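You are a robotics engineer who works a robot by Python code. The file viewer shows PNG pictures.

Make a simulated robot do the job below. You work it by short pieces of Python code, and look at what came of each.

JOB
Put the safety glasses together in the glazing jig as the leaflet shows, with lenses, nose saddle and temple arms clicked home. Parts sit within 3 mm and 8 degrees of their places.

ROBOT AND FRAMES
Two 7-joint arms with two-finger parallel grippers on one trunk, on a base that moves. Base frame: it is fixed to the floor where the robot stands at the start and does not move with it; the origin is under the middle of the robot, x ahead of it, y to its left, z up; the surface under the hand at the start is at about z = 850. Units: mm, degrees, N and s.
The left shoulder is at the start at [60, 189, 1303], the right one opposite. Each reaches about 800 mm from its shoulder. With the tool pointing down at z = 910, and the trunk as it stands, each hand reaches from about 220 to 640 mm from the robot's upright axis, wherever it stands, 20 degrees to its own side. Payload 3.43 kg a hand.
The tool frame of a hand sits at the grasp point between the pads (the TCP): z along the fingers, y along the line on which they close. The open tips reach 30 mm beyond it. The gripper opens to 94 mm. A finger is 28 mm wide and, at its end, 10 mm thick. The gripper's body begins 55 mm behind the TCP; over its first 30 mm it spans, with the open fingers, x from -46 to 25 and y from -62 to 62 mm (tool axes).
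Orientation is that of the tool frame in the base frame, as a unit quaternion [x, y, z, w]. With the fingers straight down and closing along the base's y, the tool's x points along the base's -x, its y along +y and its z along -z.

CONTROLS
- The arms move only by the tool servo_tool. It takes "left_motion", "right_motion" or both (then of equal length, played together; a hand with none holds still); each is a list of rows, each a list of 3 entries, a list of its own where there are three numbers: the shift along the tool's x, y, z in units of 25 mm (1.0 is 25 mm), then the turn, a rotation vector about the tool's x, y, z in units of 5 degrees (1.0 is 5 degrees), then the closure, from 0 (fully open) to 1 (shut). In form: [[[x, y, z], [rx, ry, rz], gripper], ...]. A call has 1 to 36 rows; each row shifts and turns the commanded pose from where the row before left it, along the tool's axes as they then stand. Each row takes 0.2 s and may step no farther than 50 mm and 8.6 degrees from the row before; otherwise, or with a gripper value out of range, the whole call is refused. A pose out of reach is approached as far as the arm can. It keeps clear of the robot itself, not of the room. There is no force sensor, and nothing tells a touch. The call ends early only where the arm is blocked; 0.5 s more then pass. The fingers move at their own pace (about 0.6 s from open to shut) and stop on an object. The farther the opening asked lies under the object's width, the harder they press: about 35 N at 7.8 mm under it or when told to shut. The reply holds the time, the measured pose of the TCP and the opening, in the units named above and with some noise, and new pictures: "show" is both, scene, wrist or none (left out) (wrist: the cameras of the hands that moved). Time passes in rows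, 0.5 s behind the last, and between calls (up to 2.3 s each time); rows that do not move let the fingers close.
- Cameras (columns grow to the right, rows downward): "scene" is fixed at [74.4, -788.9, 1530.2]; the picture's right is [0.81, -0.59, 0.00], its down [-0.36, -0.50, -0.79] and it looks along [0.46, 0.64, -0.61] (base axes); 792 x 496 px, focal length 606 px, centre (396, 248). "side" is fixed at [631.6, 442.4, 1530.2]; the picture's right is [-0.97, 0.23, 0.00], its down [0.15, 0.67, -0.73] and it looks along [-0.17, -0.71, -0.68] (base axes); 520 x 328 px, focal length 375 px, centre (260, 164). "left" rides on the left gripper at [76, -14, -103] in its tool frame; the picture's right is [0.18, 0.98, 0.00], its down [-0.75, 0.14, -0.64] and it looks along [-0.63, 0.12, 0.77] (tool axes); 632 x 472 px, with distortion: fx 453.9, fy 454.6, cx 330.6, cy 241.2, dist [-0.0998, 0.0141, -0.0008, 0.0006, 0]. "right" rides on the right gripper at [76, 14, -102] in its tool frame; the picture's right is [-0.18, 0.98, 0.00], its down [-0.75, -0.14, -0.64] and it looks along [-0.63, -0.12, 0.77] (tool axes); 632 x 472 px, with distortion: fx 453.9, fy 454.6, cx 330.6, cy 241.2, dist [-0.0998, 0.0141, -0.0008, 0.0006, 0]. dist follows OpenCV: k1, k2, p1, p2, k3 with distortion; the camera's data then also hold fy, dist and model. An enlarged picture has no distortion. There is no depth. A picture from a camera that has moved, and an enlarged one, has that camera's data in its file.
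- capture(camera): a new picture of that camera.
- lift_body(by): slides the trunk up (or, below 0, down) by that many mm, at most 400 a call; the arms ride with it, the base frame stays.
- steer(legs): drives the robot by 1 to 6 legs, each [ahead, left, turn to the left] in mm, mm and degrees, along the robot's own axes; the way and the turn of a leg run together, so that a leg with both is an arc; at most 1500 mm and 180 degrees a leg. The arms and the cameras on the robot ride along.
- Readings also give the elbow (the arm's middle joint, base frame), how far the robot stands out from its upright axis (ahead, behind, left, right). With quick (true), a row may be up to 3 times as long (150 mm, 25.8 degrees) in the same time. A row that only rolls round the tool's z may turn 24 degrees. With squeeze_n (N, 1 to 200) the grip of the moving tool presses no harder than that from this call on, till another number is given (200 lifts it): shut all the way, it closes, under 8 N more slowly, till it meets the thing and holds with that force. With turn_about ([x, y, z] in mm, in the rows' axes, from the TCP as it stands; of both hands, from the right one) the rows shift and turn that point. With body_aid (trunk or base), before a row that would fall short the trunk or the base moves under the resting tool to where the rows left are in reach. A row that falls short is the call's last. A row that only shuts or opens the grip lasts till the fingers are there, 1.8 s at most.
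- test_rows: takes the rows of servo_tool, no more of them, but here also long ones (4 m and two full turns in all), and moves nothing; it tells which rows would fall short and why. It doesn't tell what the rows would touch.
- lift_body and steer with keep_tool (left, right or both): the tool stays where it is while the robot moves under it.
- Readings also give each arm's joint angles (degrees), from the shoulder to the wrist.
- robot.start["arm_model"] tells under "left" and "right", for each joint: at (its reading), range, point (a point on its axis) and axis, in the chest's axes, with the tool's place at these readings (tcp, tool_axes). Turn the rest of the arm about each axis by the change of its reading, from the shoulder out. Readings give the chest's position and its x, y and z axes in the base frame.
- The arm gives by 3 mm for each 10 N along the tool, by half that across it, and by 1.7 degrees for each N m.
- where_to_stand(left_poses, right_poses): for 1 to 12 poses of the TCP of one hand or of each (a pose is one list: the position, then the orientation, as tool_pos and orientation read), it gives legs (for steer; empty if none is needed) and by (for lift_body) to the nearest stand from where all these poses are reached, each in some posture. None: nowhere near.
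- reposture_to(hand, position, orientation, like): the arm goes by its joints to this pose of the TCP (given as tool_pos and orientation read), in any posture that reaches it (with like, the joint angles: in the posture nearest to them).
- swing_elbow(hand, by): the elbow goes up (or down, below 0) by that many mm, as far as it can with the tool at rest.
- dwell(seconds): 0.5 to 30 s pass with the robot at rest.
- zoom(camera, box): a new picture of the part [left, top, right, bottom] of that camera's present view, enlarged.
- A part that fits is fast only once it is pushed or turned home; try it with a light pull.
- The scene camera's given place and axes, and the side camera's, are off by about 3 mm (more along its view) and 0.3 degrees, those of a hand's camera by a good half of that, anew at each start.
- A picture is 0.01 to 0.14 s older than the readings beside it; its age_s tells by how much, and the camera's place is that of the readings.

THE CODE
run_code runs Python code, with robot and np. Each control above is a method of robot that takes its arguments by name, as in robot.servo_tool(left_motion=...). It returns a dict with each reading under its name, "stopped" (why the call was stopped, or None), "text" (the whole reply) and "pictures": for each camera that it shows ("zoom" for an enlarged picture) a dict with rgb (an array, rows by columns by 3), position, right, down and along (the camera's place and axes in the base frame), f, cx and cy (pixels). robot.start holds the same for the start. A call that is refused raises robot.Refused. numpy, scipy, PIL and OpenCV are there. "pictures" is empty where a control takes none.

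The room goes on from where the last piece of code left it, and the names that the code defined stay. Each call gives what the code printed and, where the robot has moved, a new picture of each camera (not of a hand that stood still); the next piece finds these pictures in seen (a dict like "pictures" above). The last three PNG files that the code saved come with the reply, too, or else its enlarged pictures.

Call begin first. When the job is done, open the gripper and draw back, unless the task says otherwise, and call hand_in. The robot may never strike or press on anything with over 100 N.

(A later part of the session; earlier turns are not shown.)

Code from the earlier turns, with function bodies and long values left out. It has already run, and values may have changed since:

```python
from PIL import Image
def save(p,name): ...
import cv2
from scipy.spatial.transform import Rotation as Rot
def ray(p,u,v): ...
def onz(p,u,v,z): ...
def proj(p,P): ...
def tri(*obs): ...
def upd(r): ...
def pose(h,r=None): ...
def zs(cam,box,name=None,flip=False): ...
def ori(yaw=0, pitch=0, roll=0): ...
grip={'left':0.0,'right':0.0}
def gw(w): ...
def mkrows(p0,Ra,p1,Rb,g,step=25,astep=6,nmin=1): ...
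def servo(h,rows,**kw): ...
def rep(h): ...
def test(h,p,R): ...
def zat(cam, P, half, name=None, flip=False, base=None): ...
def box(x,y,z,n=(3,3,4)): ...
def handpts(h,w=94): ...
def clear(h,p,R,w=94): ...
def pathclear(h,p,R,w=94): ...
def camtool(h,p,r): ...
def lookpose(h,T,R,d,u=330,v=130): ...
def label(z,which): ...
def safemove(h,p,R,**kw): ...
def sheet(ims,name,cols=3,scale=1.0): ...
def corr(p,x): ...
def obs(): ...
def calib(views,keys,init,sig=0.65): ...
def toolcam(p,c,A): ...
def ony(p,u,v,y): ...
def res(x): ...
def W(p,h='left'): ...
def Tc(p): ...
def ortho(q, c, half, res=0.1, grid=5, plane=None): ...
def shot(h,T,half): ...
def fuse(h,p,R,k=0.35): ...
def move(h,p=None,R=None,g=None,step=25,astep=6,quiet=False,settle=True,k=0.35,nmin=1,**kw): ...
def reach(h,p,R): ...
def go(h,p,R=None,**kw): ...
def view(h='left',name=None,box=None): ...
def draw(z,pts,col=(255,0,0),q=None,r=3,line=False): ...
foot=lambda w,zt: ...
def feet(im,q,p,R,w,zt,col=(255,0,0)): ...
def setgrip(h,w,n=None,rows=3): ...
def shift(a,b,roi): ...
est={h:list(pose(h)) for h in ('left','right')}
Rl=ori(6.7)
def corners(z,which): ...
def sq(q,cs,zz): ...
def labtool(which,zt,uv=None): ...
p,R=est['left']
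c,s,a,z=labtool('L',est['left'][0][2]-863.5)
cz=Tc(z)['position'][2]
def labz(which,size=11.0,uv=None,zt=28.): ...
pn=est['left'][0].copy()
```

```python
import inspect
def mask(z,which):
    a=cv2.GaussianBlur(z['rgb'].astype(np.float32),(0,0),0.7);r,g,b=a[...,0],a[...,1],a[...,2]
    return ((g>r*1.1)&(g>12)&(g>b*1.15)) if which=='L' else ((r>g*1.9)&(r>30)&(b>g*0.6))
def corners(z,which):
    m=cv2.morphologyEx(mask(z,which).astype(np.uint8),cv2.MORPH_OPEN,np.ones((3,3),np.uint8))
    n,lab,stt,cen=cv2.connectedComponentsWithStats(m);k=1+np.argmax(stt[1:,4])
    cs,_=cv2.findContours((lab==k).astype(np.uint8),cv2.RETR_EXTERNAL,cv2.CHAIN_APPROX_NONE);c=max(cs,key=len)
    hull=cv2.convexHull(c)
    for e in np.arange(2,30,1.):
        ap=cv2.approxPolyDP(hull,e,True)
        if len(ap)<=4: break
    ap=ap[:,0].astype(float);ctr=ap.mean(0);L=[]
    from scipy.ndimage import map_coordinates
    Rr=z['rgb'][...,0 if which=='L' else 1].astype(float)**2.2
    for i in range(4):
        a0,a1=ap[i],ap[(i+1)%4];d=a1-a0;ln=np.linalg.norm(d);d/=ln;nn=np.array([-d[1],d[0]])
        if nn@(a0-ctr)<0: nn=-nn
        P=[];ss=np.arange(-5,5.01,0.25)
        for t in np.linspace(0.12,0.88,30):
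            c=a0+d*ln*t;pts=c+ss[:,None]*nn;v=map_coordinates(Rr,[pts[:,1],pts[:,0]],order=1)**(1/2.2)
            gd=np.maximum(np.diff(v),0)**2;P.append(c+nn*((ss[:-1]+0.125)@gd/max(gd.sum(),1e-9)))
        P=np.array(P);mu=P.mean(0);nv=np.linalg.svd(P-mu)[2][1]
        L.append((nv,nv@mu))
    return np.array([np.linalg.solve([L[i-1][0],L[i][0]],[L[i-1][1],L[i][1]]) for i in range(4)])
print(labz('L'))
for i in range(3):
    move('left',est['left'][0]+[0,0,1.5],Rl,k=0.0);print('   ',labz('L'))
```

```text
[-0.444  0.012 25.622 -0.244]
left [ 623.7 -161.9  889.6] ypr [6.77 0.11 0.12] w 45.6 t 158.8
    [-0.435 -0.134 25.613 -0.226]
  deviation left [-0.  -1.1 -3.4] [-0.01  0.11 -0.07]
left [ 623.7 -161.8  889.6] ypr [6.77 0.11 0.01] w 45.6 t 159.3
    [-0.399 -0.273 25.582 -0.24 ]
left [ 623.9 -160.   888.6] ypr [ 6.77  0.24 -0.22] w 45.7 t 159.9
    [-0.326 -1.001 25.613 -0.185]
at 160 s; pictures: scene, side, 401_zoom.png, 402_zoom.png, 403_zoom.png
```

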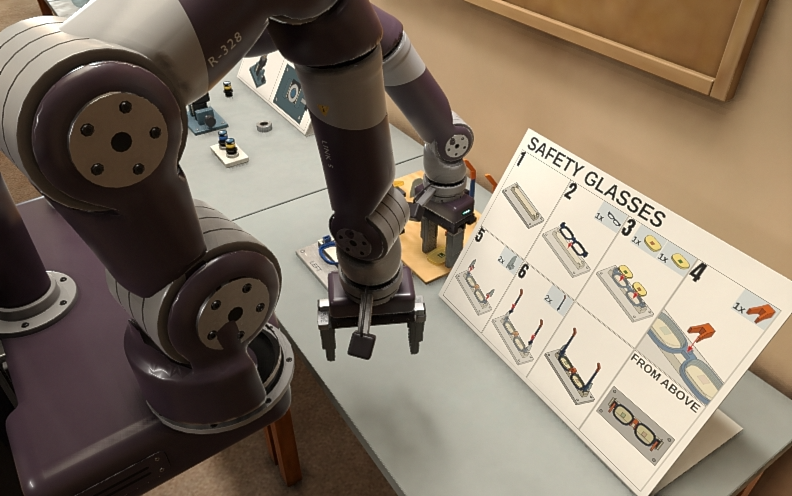

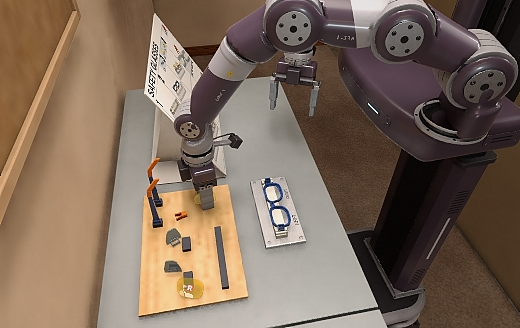

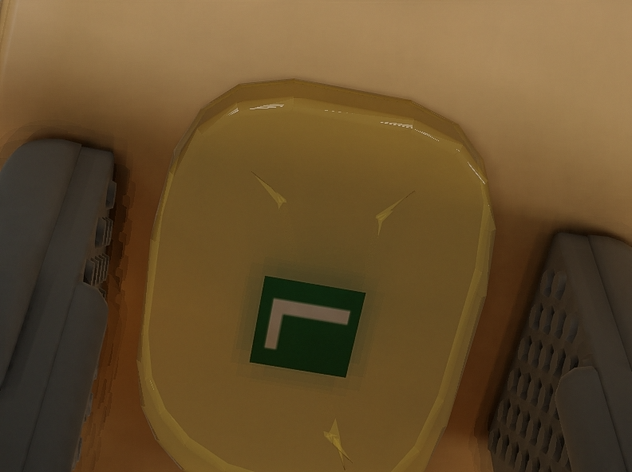

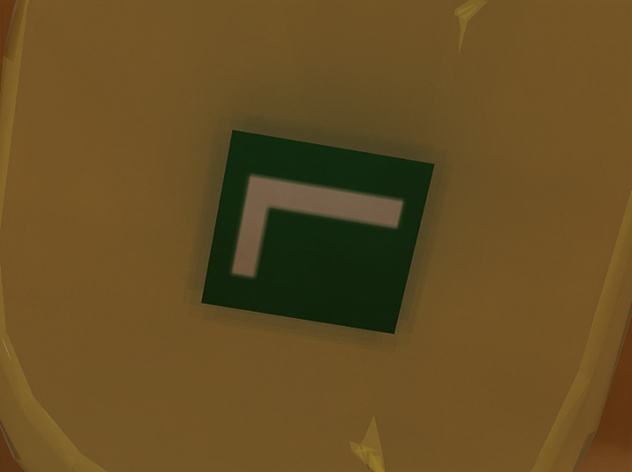

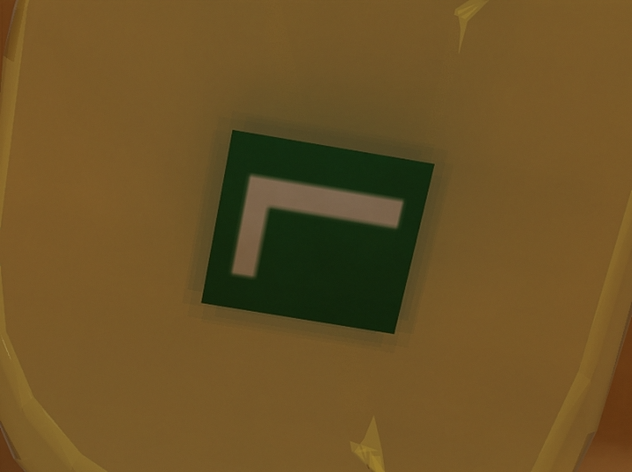

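```python
est['left']=[np.array([623.7,-160.0,889.6]),Rl]
def fuse(h,p,R,k=0.25,reset=False):
    pm,Rm=pose(h);e=pm-p;er=(R.inv()*Rm).as_rotvec()
    if np.linalg.norm(e)>3 or np.linalg.norm(er)>0.02:
        print('  deviation',h,np.round(e,1),np.round(np.degrees(er),2));k=0
    if reset: k=1
    est[h]=[p+k*e,R*Rot.from_rotvec(k*er)]
def move(h,p=None,R=None,g=None,step=25,astep=6,quiet=False,settle=True,k=0.2,nmin=1,**kw):
    p0,Ra=est[h]
    if g is not None: grip[h]=g
    p=p0 if p is None else np.array(p,float); R=Ra if R is None else R
    rows=mkrows(p0,Ra,p,R,grip[h],step,astep,nmin)
    if settle: rows+=[[[0,0,0],[0,0,0],grip[h]]]
    r=servo(h,rows,**kw)
    odd=[k_ for k_ in r if k_ not in robot.start and 'joints allow' not in k_]
    if odd: print({k_:r[k_] for k_ in odd})
    fuse(h,p,R,k,reset=bool(r['stopped']) or ('short' in r['text']))
    if not quiet: rep(h)
    return r
_move=move
def rel(h,d,**kw):
    kw.setdefault('k',0);return move(h,est[h][0]+np.array(d,float),**kw)
def setgrip(h,w,n=None,rows=3):
    grip[h]=gw(w);kw={} if n is None else {'squeeze_n':n}
    r=servo(h,[[[0,0,0],[0,0,0],grip[h]]]*rows,**kw);rep(h);return r
rel('left',[0,-0.8,1.6]);l=labz('L');print(l)
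```

```text
left [ 623.2 -160.4  891. ] ypr [ 6.77  0.36 -0.21] w 45.9 t 160.6
[-0.542 -1.652 26.614 -0.161]
at 161 s; pictures: scene, side, 406_zoom.png, 407_zoom.png, 408_zoom.png
```

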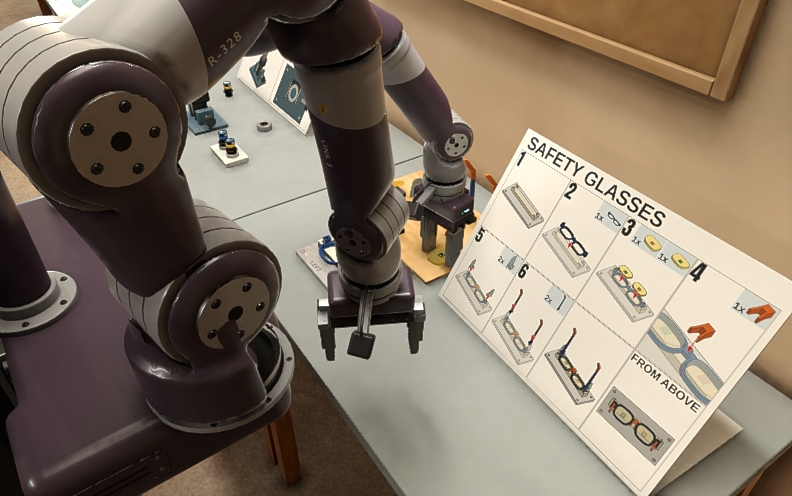

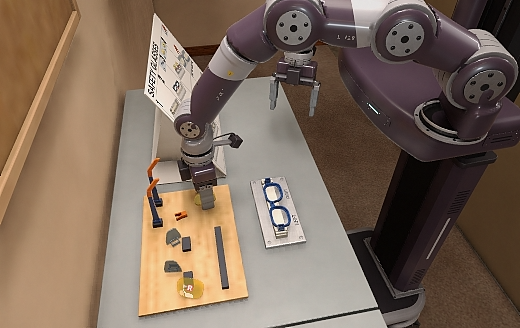

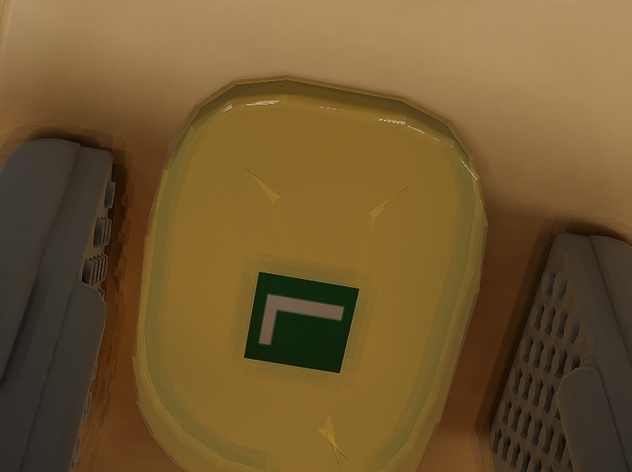

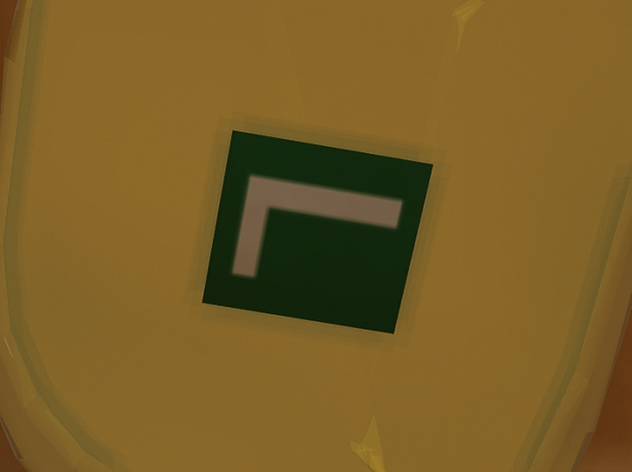

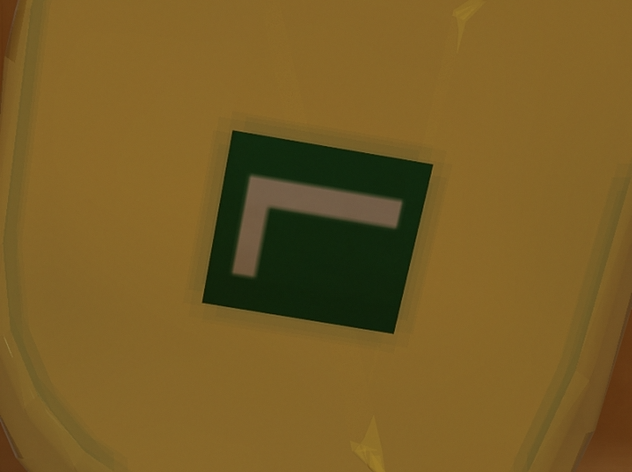

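```python
rel('left',[0.2,-1.5,0.5]);print(labz('L'))
setgrip('left',0,10,7);print(labz('L'))
rel('left',[0,0,12],step=4);lh=labz('L');print(lh)
view(name='a.png');
```

```text
left [ 624.1 -161.8  893. ] ypr [ 6.65  0.36 -0.21] w 45.9 t 161.2
[-0.654  0.3   27.998 -0.219]
left [ 624.2 -161.5  892.7] ypr [ 6.77  0.26 -0.44] w 35.1 t 163.6
[-0.536 -0.173 27.564 -0.013]
left [ 624.8 -162.5  904.3] ypr [ 6.77  0.26 -0.44] w 35.1 t 164.6
[-0.549 -0.171 27.59  -0.001]
at 165 s; pictures: scene, left, side, a.png
```

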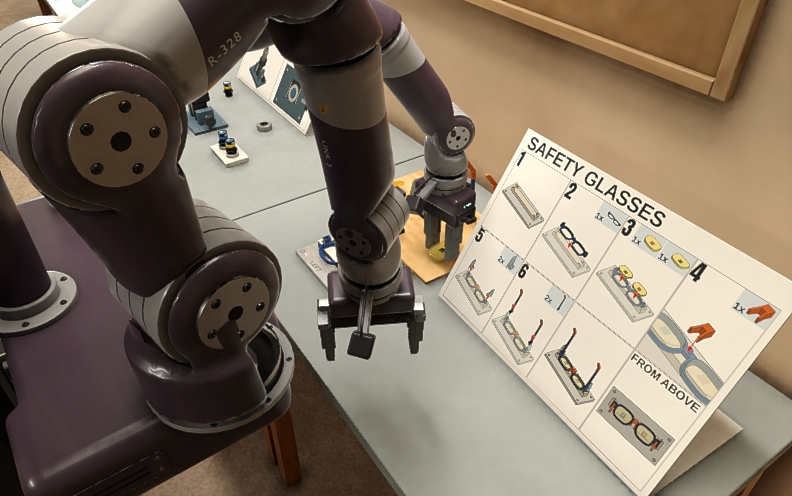

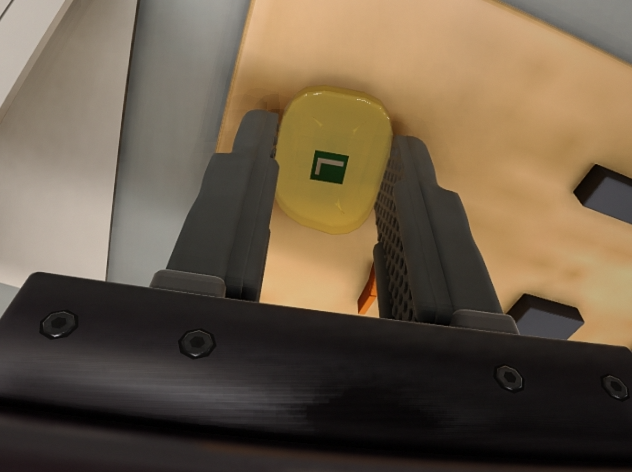

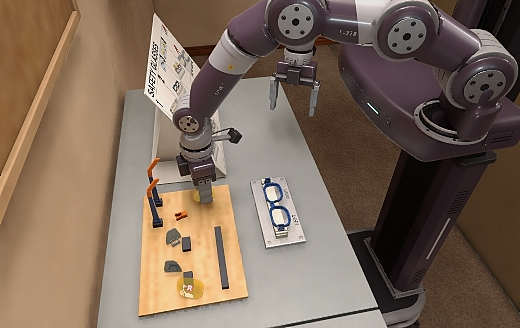

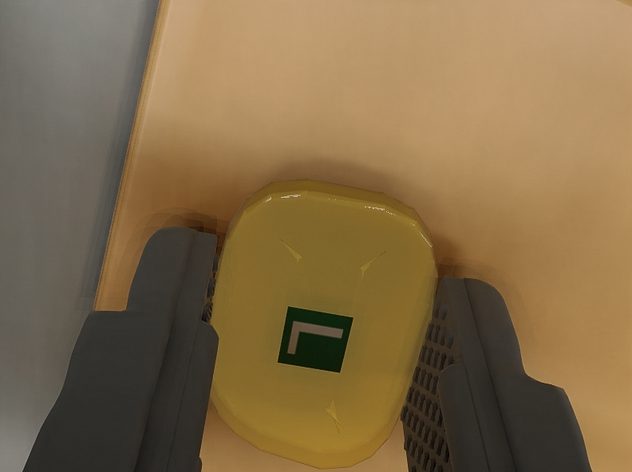

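```python
def o2w(pts,c,half,res): return np.array([[c[0]+half[0]-r_*res,c[1]+half[1]-c_*res] for c_,r_ in pts])
outer=o2w([(326,50),(467,54),(536,67),(585,92),(613,130),(632,190),(610,287),(580,345),(539,379),(493,399),(437,407),(312,403),(247,390),(198,366),(163,325),(149,265),(153,175),(166,122),(203,83),(260,57)],(468,-57),(28,45),0.125)
opening=o2w([(328,71),(466,76),(530,88),(572,112),(598,146),(612,190),(589,285),(563,334),(529,362),(487,378),(436,385),(314,381),(255,369),(211,349),(182,315),(170,265),(174,177),(186,135),(216,100),(265,78)],(468,-57),(28,45),0.125)
def rot2(a): a=np.radians(a);return np.array([[np.cos(a),-np.sin(a)],[np.sin(a),np.cos(a)]])
YAW=-2.4
o=opening@rot2(-YAW).T;cc=(o.max(0)+o.min(0))/2;CLw=cc@rot2(YAW).T
OPEN=o-cc;OUT=outer@rot2(-YAW).T-cc;print(CLw,OPEN.T,OUT.T)
go('left',[615,-150,935],Rl,chk=False,step=15)
Rj=ori(-90+YAW)
go('left',[540,-100,935],ori(-40),chk=False,step=20,astep=5)
pL=np.r_[CLw,0]-Rj.apply([lh[0],lh[1],0])
go('left',[pL[0],pL[1],930],Rj,step=20,astep=5)
move('left',[pL[0],pL[1],913],Rj,step=6)
print(labz('L'))
z=zs('left',[330-105,60,330+105,60+158],'a.png')
T=[468,-61,878];R=ori(55,-28);p=lookpose('right',T,R,270,330,110);print(p,clear('right',p,R),reach('right',p,R))
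```

```text
[467.432 -60.87 ] [[ 19.346  19.444  18.28   15.502  11.392   5.97   -6.015 -12.27  -15.945
  -18.163 -19.305 -19.444 -18.254 -15.986 -11.892  -5.71    5.301  10.609
   15.138  18.142]
 [  8.687  -8.574 -16.63  -22.001 -25.426 -27.404 -25.029 -22.039 -17.939
  -12.777  -6.444   8.813  16.244  21.844  25.644  27.404  27.366  26.087
   22.523  16.519]] [[ 21.958  22.196  20.934  18.068  13.469   6.075  -6.155 -13.555 -18.016
  -20.755 -22.047 -22.202 -20.918 -18.177 -13.24   -5.82    5.441  12.128
   17.193  20.738]
 [  9.047  -8.583 -17.269 -23.519 -27.215 -29.902 -27.662 -24.219 -19.277
  -13.637  -6.685   8.948  17.134  23.379  27.965  30.027  29.999  28.653
   24.236  17.253]]
left [ 616.4 -148.6  935.3] ypr [ 6.77  0.14 -0.45] w 35.1 t 165.7
left [ 538.5 -100.8  935.1] ypr [-39.99  -0.11   0.04] w 35.1 t 168.3
left [468.1 -59.5 928.7] ypr [-92.27  -0.16   0.  ] w 35.1 t 170.9
left [468.5 -60.3 912.9] ypr [-92.27  -0.16   0.  ] w 35.1 t 171.8
[-0.549 -0.176 27.584 -0.024]
[ 408.759 -136.252  991.597] {'temple': 231.8, 'leaf': 150.5, 'zmin': 958.5} (True, 'every row is in reach')
at 172 s; pictures: scene, left, side, a.png
```

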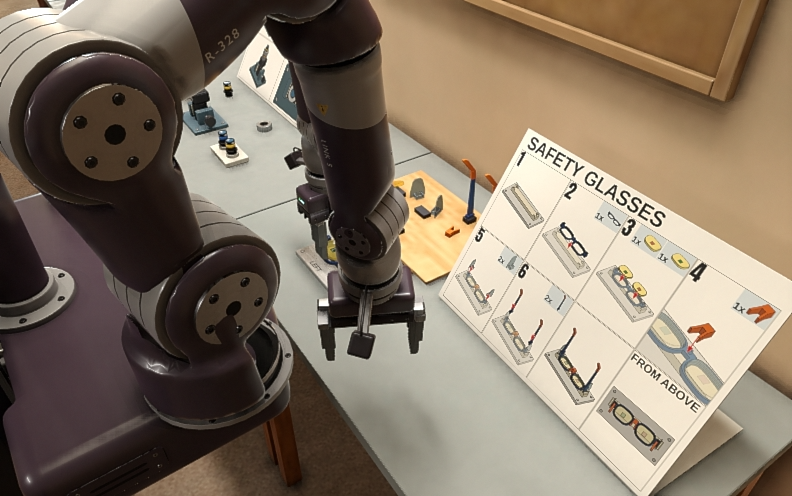

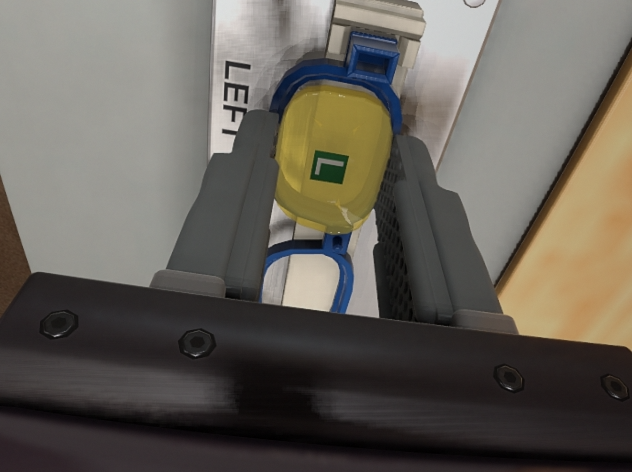

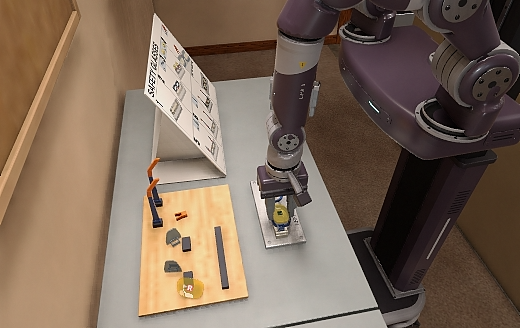

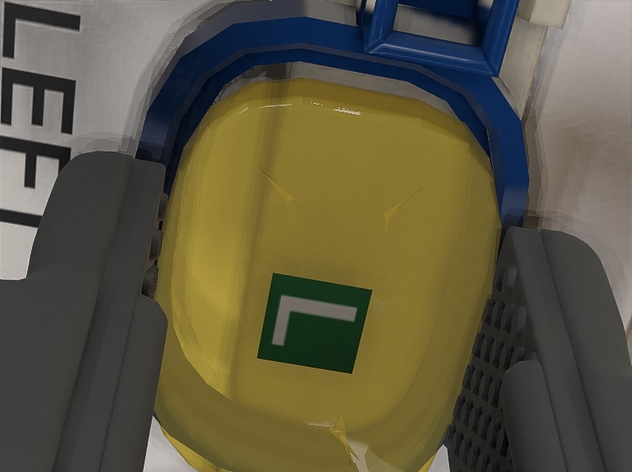

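```python
def We(z,h='left',p=None,R=None):
    # camera in world from the tracked pose
    q=Tc(z);p=est[h][0] if p is None else p;R=est[h][1] if R is None else R
    q=dict(q);q['position']=p+R.apply(q['position'])
    for k in ('right','down','along'): q[k]=R.apply(q[k])
    return q
ZR=875.6
def rimw(P,side='L',zz=ZR):
    P=np.array(P,float)
    if side=='R': P=P*[1,-1]+[0,-2*DL]
    return np.c_[P@rot2(YAW).T+CLw,np.full(len(P),zz)]
DL=35.7
z=zs('left',[335-105,35,335+105,35+158]);q=We(z)
im=cv2.resize(z['rgb'],None,fx=2,fy=2,interpolation=cv2.INTER_CUBIC)
def up(q,s=2):
    q=dict(q);q['f']=q['f']*s;q['cx']=(q['cx']+0.5)*s-0.5;q['cy']=(q['cy']+0.5)*s-0.5;return q
im=np.clip(255*(im/255.)**0.7,0,255).astype(np.uint8)
im=draw(im,rimw(OUT),(255,0,0),up(q));im=draw(im,rimw(OPEN),(0,255,0),up(q))
Image.fromarray(im).save('a.png');print(est['left'][0])
```

```text
[467.801 -60.323 912.98 ]
at 172 s; pictures: a.png
```

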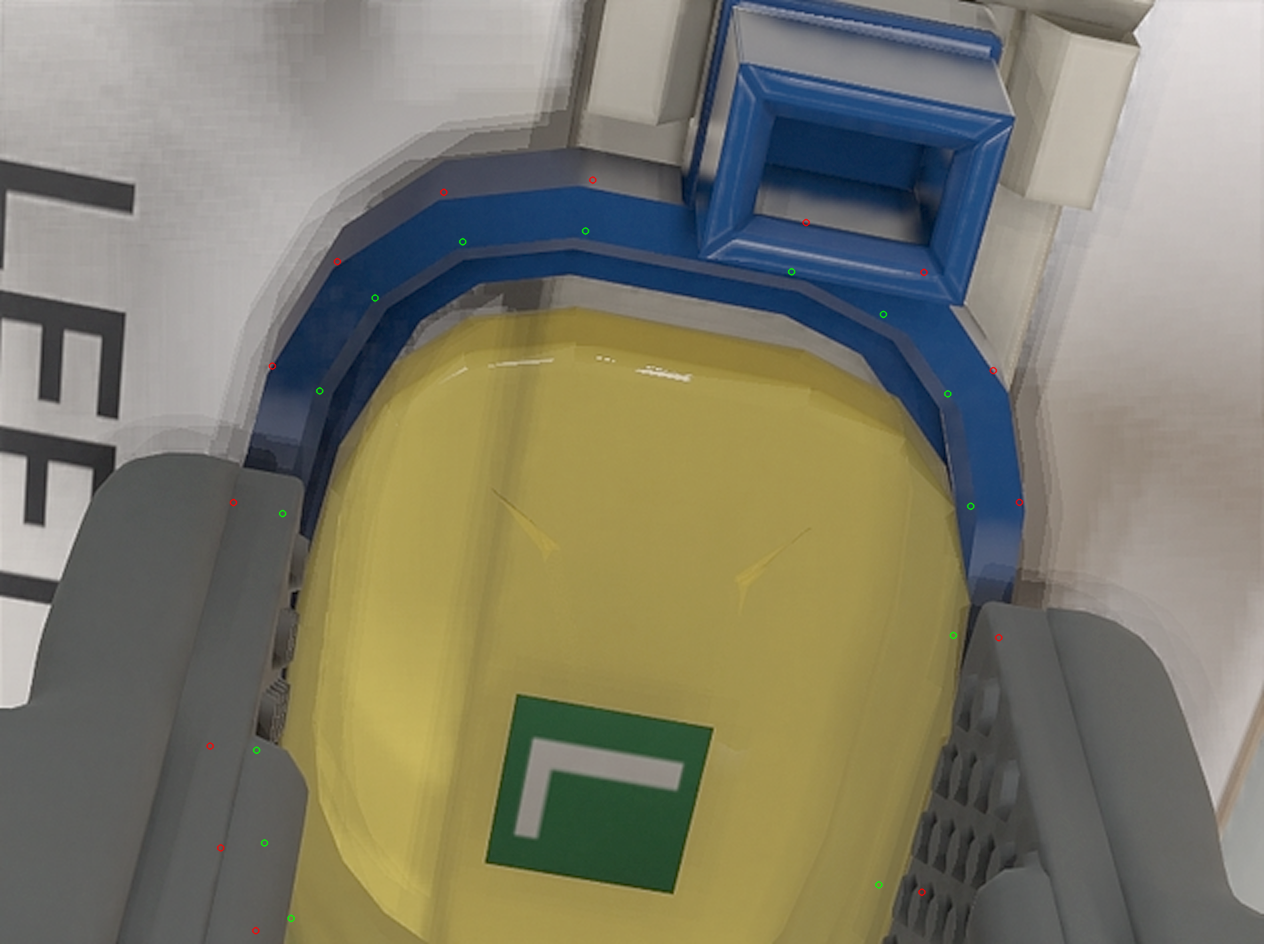

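```python
qt=up(Tc(z))
for a,b in [((577,307),(578,238)),((803,349),(793,279)),((470,318),(457,250))]:
    A_=onz(qt,*a,32.2);B_=onz(qt,*b,37.4);print(A_,B_,B_-A_)
print(onz(qt,577,345,27.4),onz(qt,810,388,27.4))
z2=zs('left',[325-79,165,325+79,165+118],'a.png')
```

```text
[24.787 -6.03  32.2  ] [26.405 -6.332 37.4  ] [ 1.618 -0.301  5.2  ]
[24.836  5.796 32.2  ] [26.434  5.163 37.4  ] [ 1.597 -0.633  5.2  ]
[ 23.194 -11.299  32.2  ] [ 24.598 -12.426  37.4  ] [ 1.404 -1.128  5.2  ]
[24.727 -5.967 27.4  ] [24.771  5.901 27.4  ]
at 172 s; pictures: a.png
```

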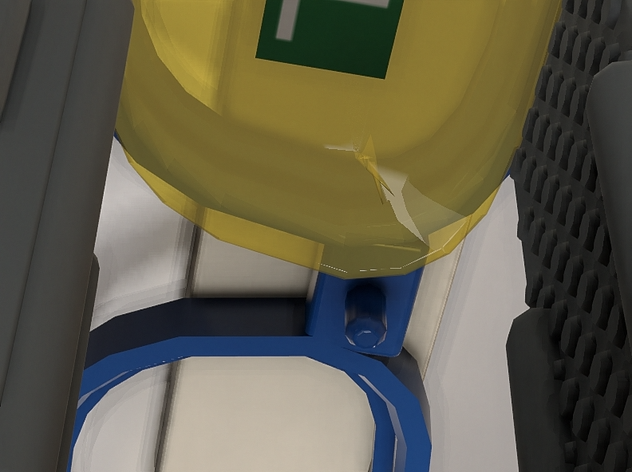

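```python
rel('left',[-0.45,-0.45,-4],step=2)
ims=[zs('left',[335-105,35,335+105,35+158])['rgb']]
for d in (-1.5,-1.3,-1.2):
    rel('left',[0,0,d]);print('   ',est['left'][0],labz('L',uv=(329,167)))
    ims.append(zs('left',[335-105,35,335+105,35+158])['rgb']);print('   sock',shift(ims[0],ims[-1],(330,10,520,150)))
sheet(ims,'a.png',2)
```

```text
left [468.2 -60.1 907.3] ypr [-92.27  -0.16   0.  ] w 35.1 t 172.6
left [467.2 -61.2 908.8] ypr [-92.27  -0.08   0.08] w 35.1 t 173.1
    [467.351 -60.773 907.48 ] [-0.437 -0.183 27.354 -0.031]
   sock [2.5  4.01 0.99]
left [467.2 -61.2 908.8] ypr [-92.27  -0.08   0.08] w 34.9 t 173.6
    [467.351 -60.773 906.18 ] [-0.248 -0.214 27.011 -0.077]
   sock [3.05 5.69 0.99]
  deviation left [-0.2 -0.4  3.8] [-0.08 -0.05 -0.1 ]
left [467.2 -61.2 908.8] ypr [-92.27  -0.08   0.08] w 34.9 t 174.1
    [467.351 -60.773 904.98 ] [-0.24  -0.216 26.993 -0.069]
   sock [3.05 5.74 0.99]
at 174 s; pictures: scene, left, side, a.png
```

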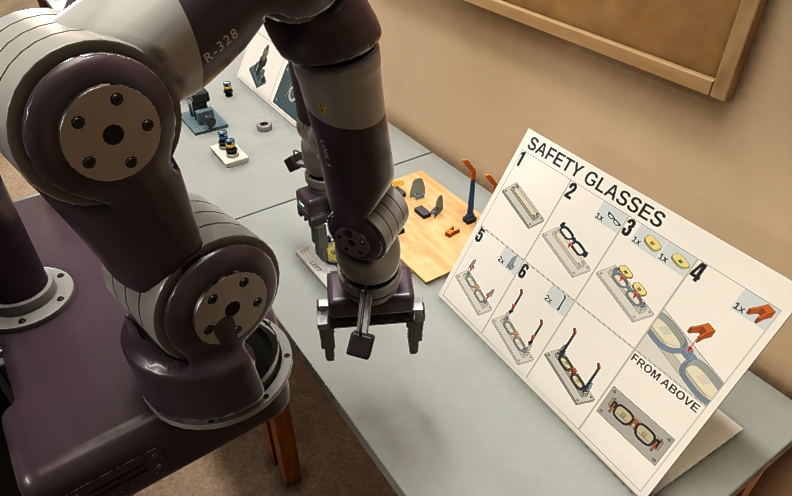

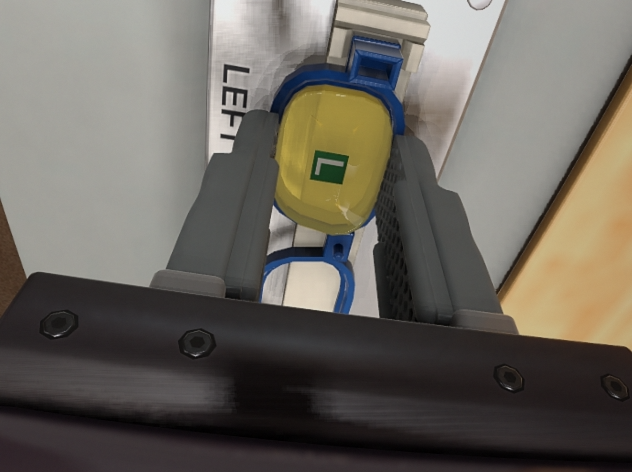

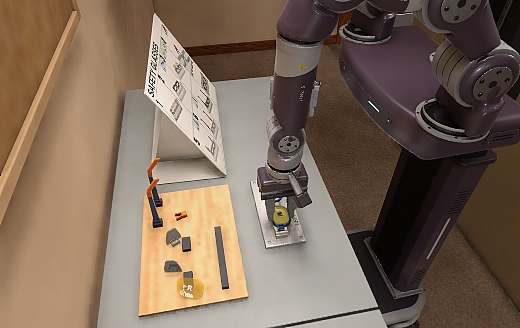

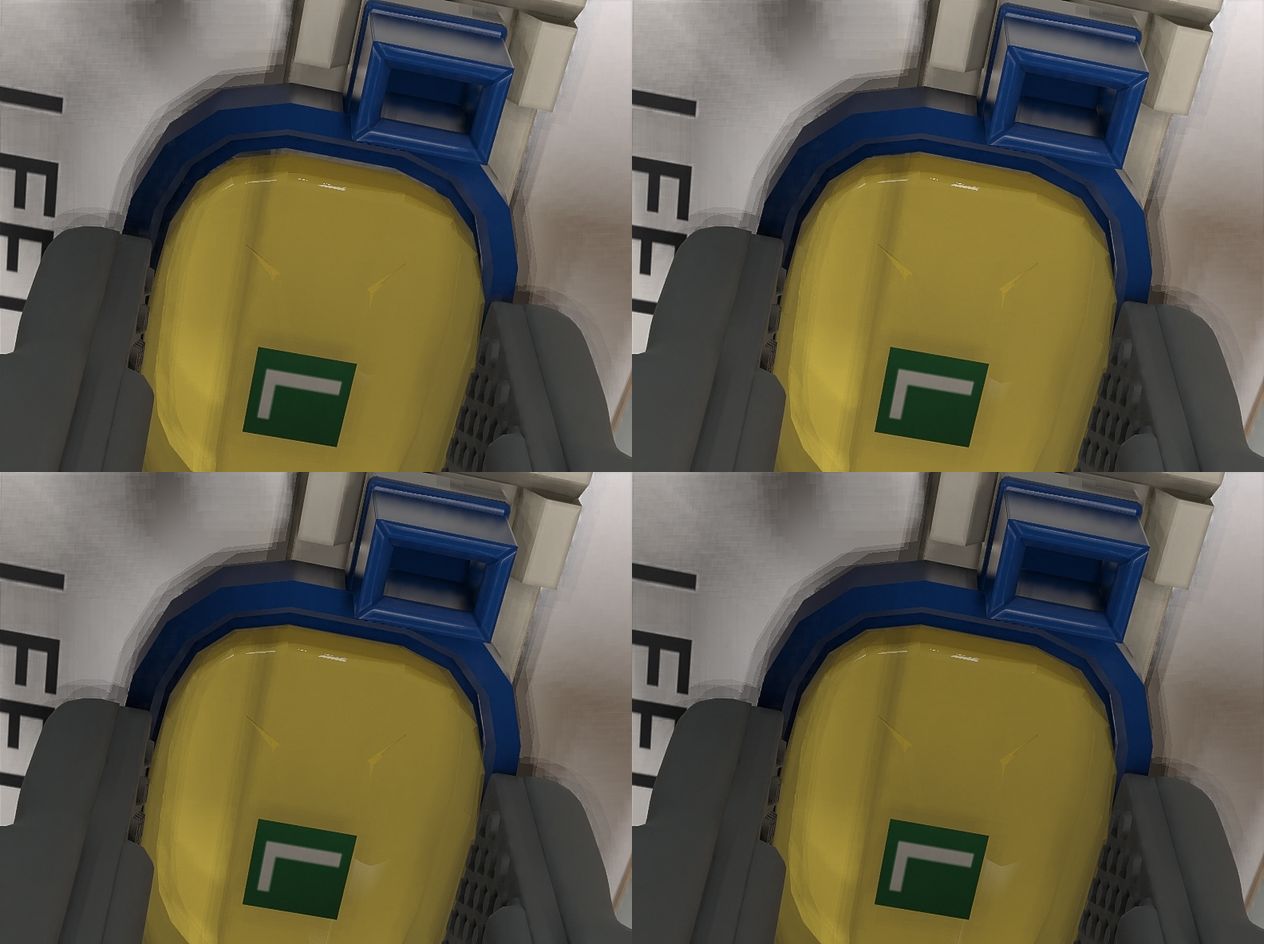

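```python
rel('left',[0,0,2.4])
setgrip('left',44,None,4);print('   ',labz('L',uv=(329,167)))
ims=[zs('left',[335-105,35,335+105,35+158])['rgb']]
rel('left',[0,0,14],step=5)
l=labz('L',zt=42);print(l,est['left'][0])
ims.append(zs('left',[335-140,10,335+140,10+210])['rgb'])
sheet(ims,'a.png',2)
T=[468,-61,878];R=ori(55,-28);p=lookpose('right',T,R,330,330,110);print(p,clear('right',p,R),reach('right',p,R))
```

```text
left [467.2 -61.2 908.8] ypr [-92.27  -0.16   0.  ] w 34.9 t 174.6
left [469.4 -60.8 907.2] ypr [-92.59   0.08   0.08] w 44.3 t 175.8
    [-0.911  1.337 26.767 -5.629]
left [468.7 -61.7 921.1] ypr [-92.75  -0.16   0.  ] w 44.0 t 176.8
[ 1.599  0.121 41.683 -1.33 ] [467.351 -60.773 921.38 ]
[ 378.219 -171.919 1028.949] {'temple': 262.1, 'leaf': 182.3, 'zmin': 995.9} (True, 'every row is in reach')
at 177 s; pictures: scene, left, side, a.png
```

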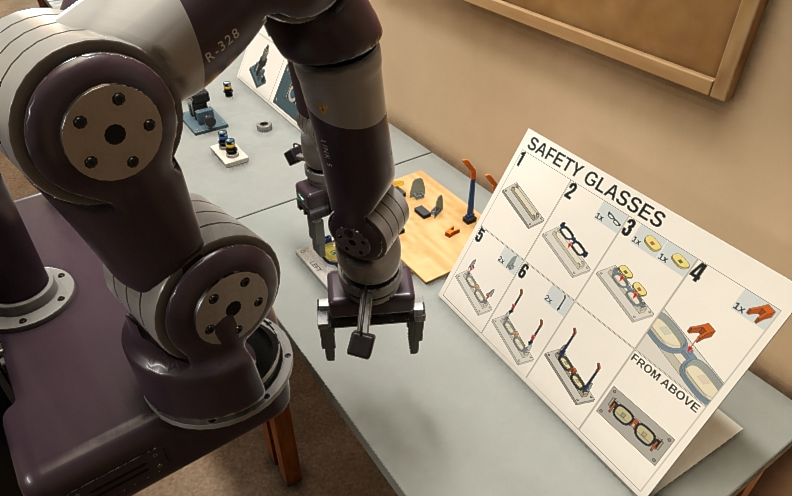

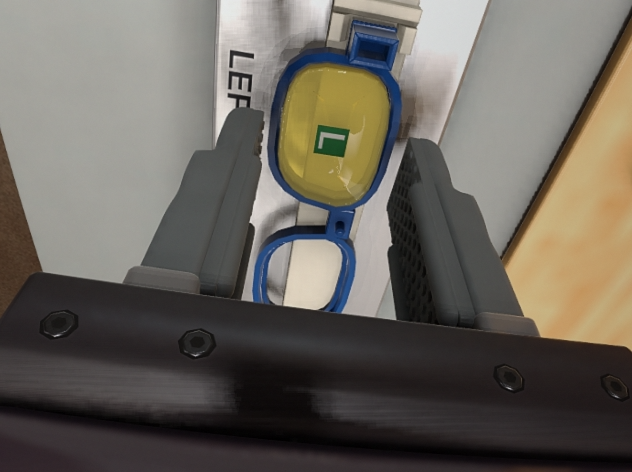

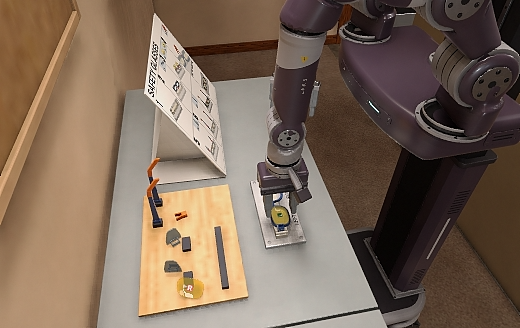

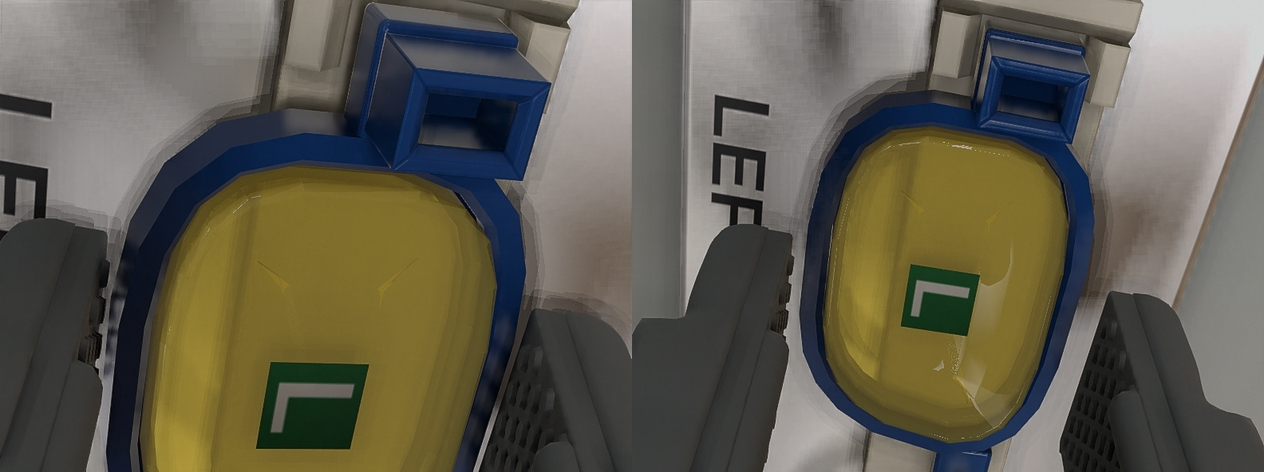

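```python
upd(robot.dwell(seconds=0.5))
print(labz('L',zt=42))
z=zs('left',[335-140,5,335+140,5+210]);q=We(z)
im=cv2.resize(z['rgb'],None,fx=2,fy=2,interpolation=cv2.INTER_CUBIC)
im=np.clip(255*(im/255.)**0.7,0,255).astype(np.uint8)
im=draw(im,rimw(OUT),(255,0,0),up(q))
Image.fromarray(im).save('a.png')
go('right',[385,-260,1030],ori(55,-20))
T=[468,-80,878];R=ori(60,-32);p=lookpose('right',T,R,300,330,130);print(p,reach('right',p,R))
```

```text
[ 1.554  0.441 41.358 -1.29 ]
right [ 385.8 -259.1 1030.4] ypr [ 54.89 -19.89   0.06] w 94.0 t 178.6
[ 392.343 -191.62   991.417] (True, 'every row is in reach')
at 179 s; pictures: scene, right, side, a.png
```

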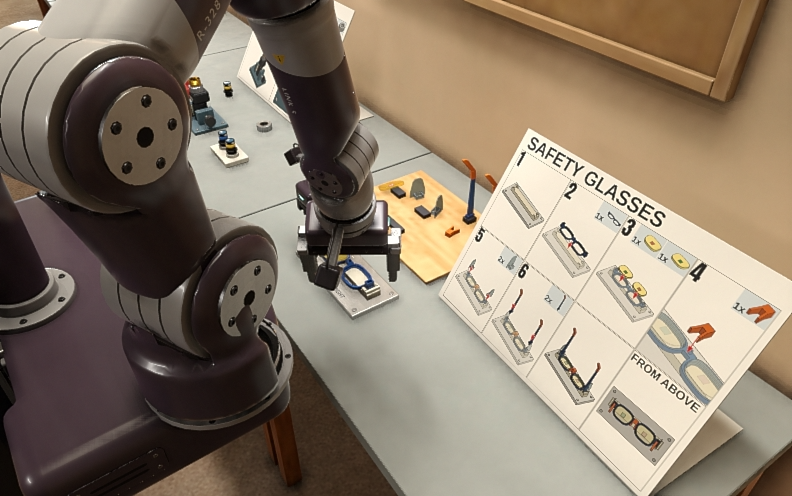

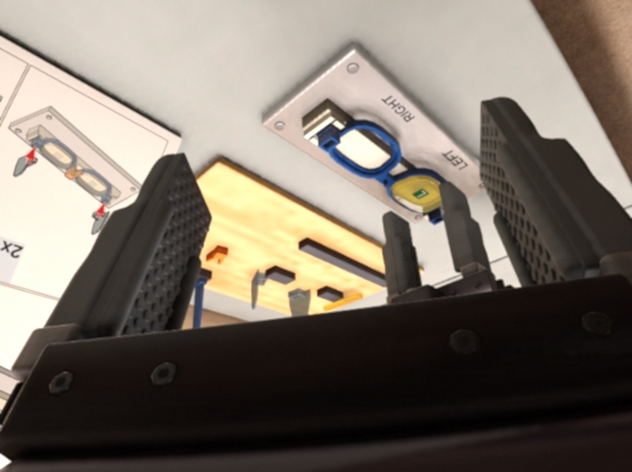

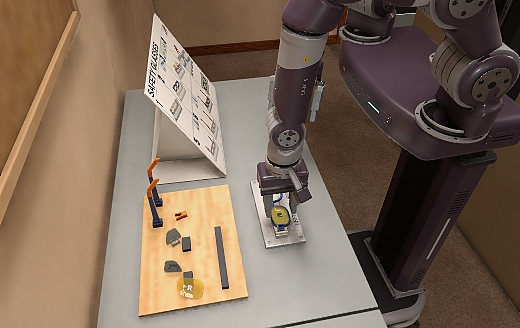

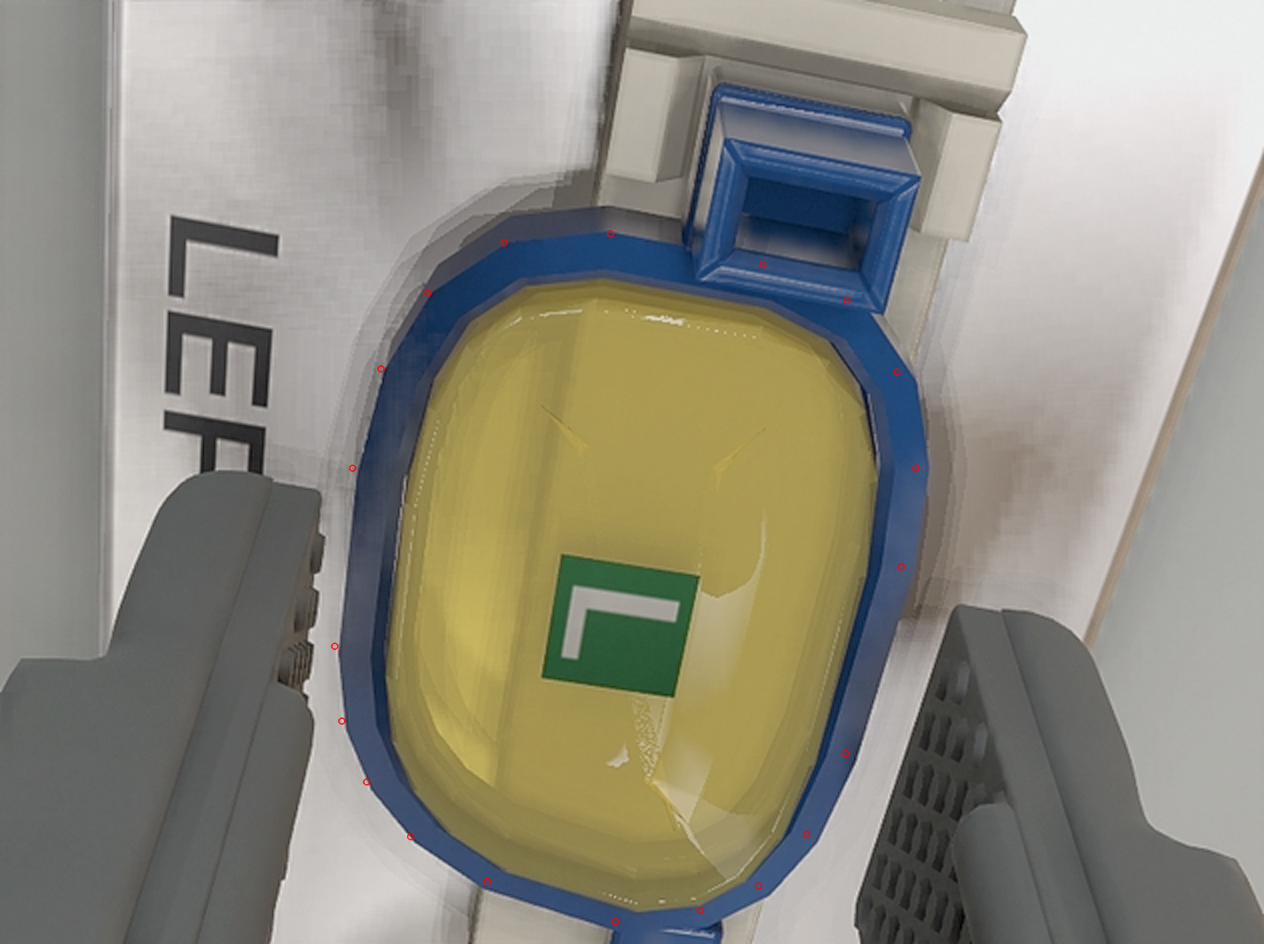

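```python
rel('left',[0,0,12],step=12)
T=[468,-75,878];R=ori(55,-38);p=lookpose('right',T,R,280,330,150);print(p,reach('right',p,R),clear('right',p,R))
go('right',p,R)
zr0=shot('right',[468,-60,878],70);Image.fromarray(zr0['rgb'][::-1,::-1]).save('a.png')
```

```text
left [467.  -59.4 933. ] ypr [-92.75  -0.16   0.  ] w 44.0 t 179.2
[ 383.818 -177.823  957.341] (True, 'every row is in reach') {'temple': 254.9, 'leaf': 141.0, 'zmin': 925.1}
right [ 383.5 -178.1  956.4] ypr [ 54.96 -37.74   0.51] w 94.0 t 181.0
at 181 s; pictures: scene, right, left, side, a.png
```

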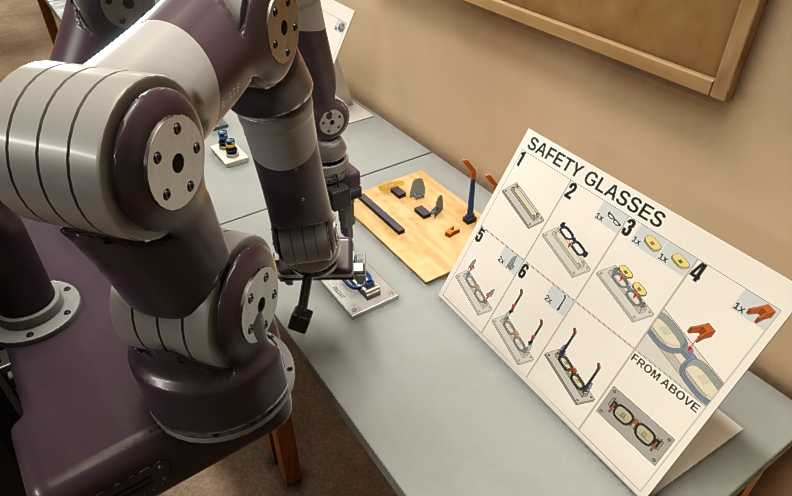

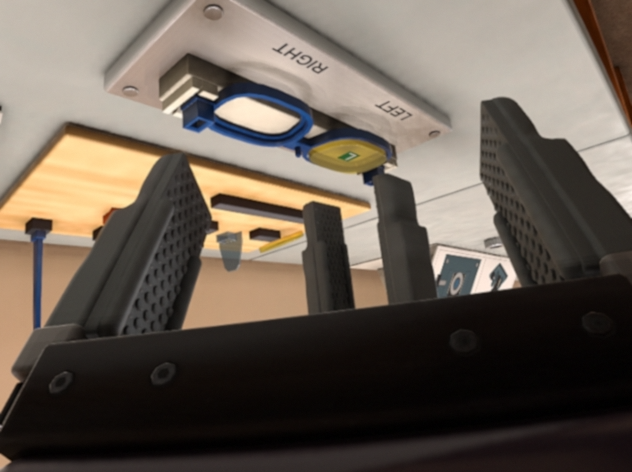

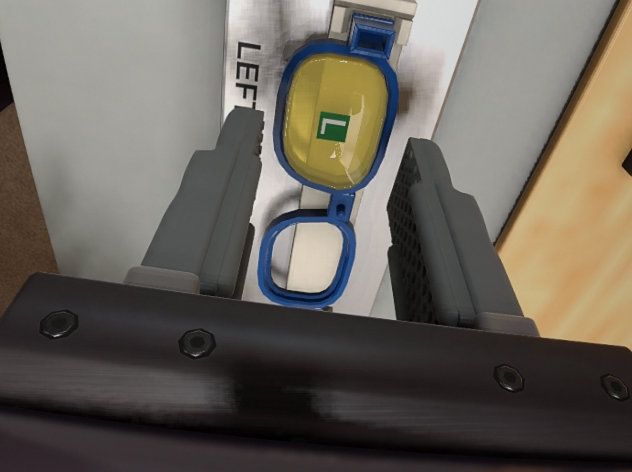

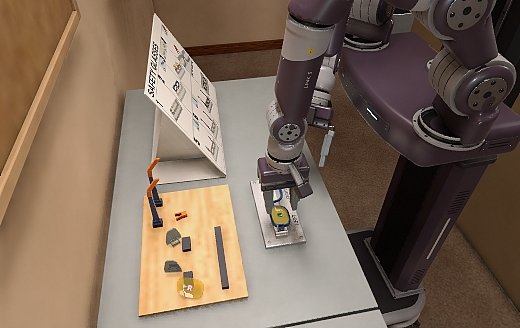

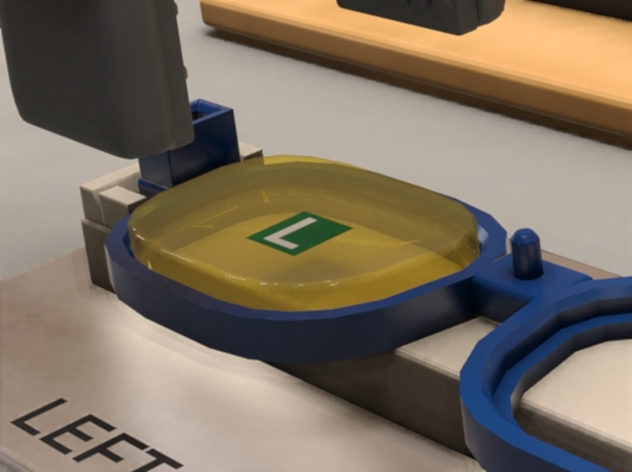

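```python
setgrip('left',0,20,4)
move('left',[469,-61,913],Rj,step=10)
bxr=None
f=robot.capture(camera='right')['pictures']['right'];u,v=proj(f,[468,-60,878])[0];bxr=[u-60,v-45,u+60,v+45]
ims=[zs('right',bxr)['rgb'][::-1,::-1]]
for zt in (910,908,906,904,902):
    move('left',[469,-61,zt],Rj,k=0)
    ims.append(zs('right',bxr)['rgb'][::-1,::-1])
sheet(ims,'a.png',2)
```

```text
left [467.5 -59.4 932.8] ypr [-92.27   0.     0.16] w 0.2 t 183.6
left [470.2 -61.2 913.3] ypr [-92.27   0.     0.16] w 0.2 t 184.8
left [470.2 -61.6 911.2] ypr [-92.27   0.     0.16] w 0.2 t 185.2
  deviation left [ 1.1 -0.6  3.1] [-0.24  0.09 -0.13]
left [470.1 -61.6 911.1] ypr [-92.27   0.09   0.24] w 0.2 t 185.7
  deviation left [ 1.1 -0.6  5.1] [-0.24  0.09 -0.13]
left [470.1 -61.6 911.1] ypr [-92.27   0.09   0.24] w 0.2 t 186.2
  deviation left [ 1.1 -0.5  7.1] [-0.32  0.01 -0.13]
left [470.1 -61.5 911.1] ypr [-92.27   0.01   0.32] w 0.2 t 186.7
  deviation left [ 1.  -0.5  9.1] [-0.4   0.09 -0.13]
left [470.  -61.5 911.1] ypr [-92.27   0.09   0.4 ] w 0.2 t 187.2
at 187 s; pictures: scene, left, side, a.png
```

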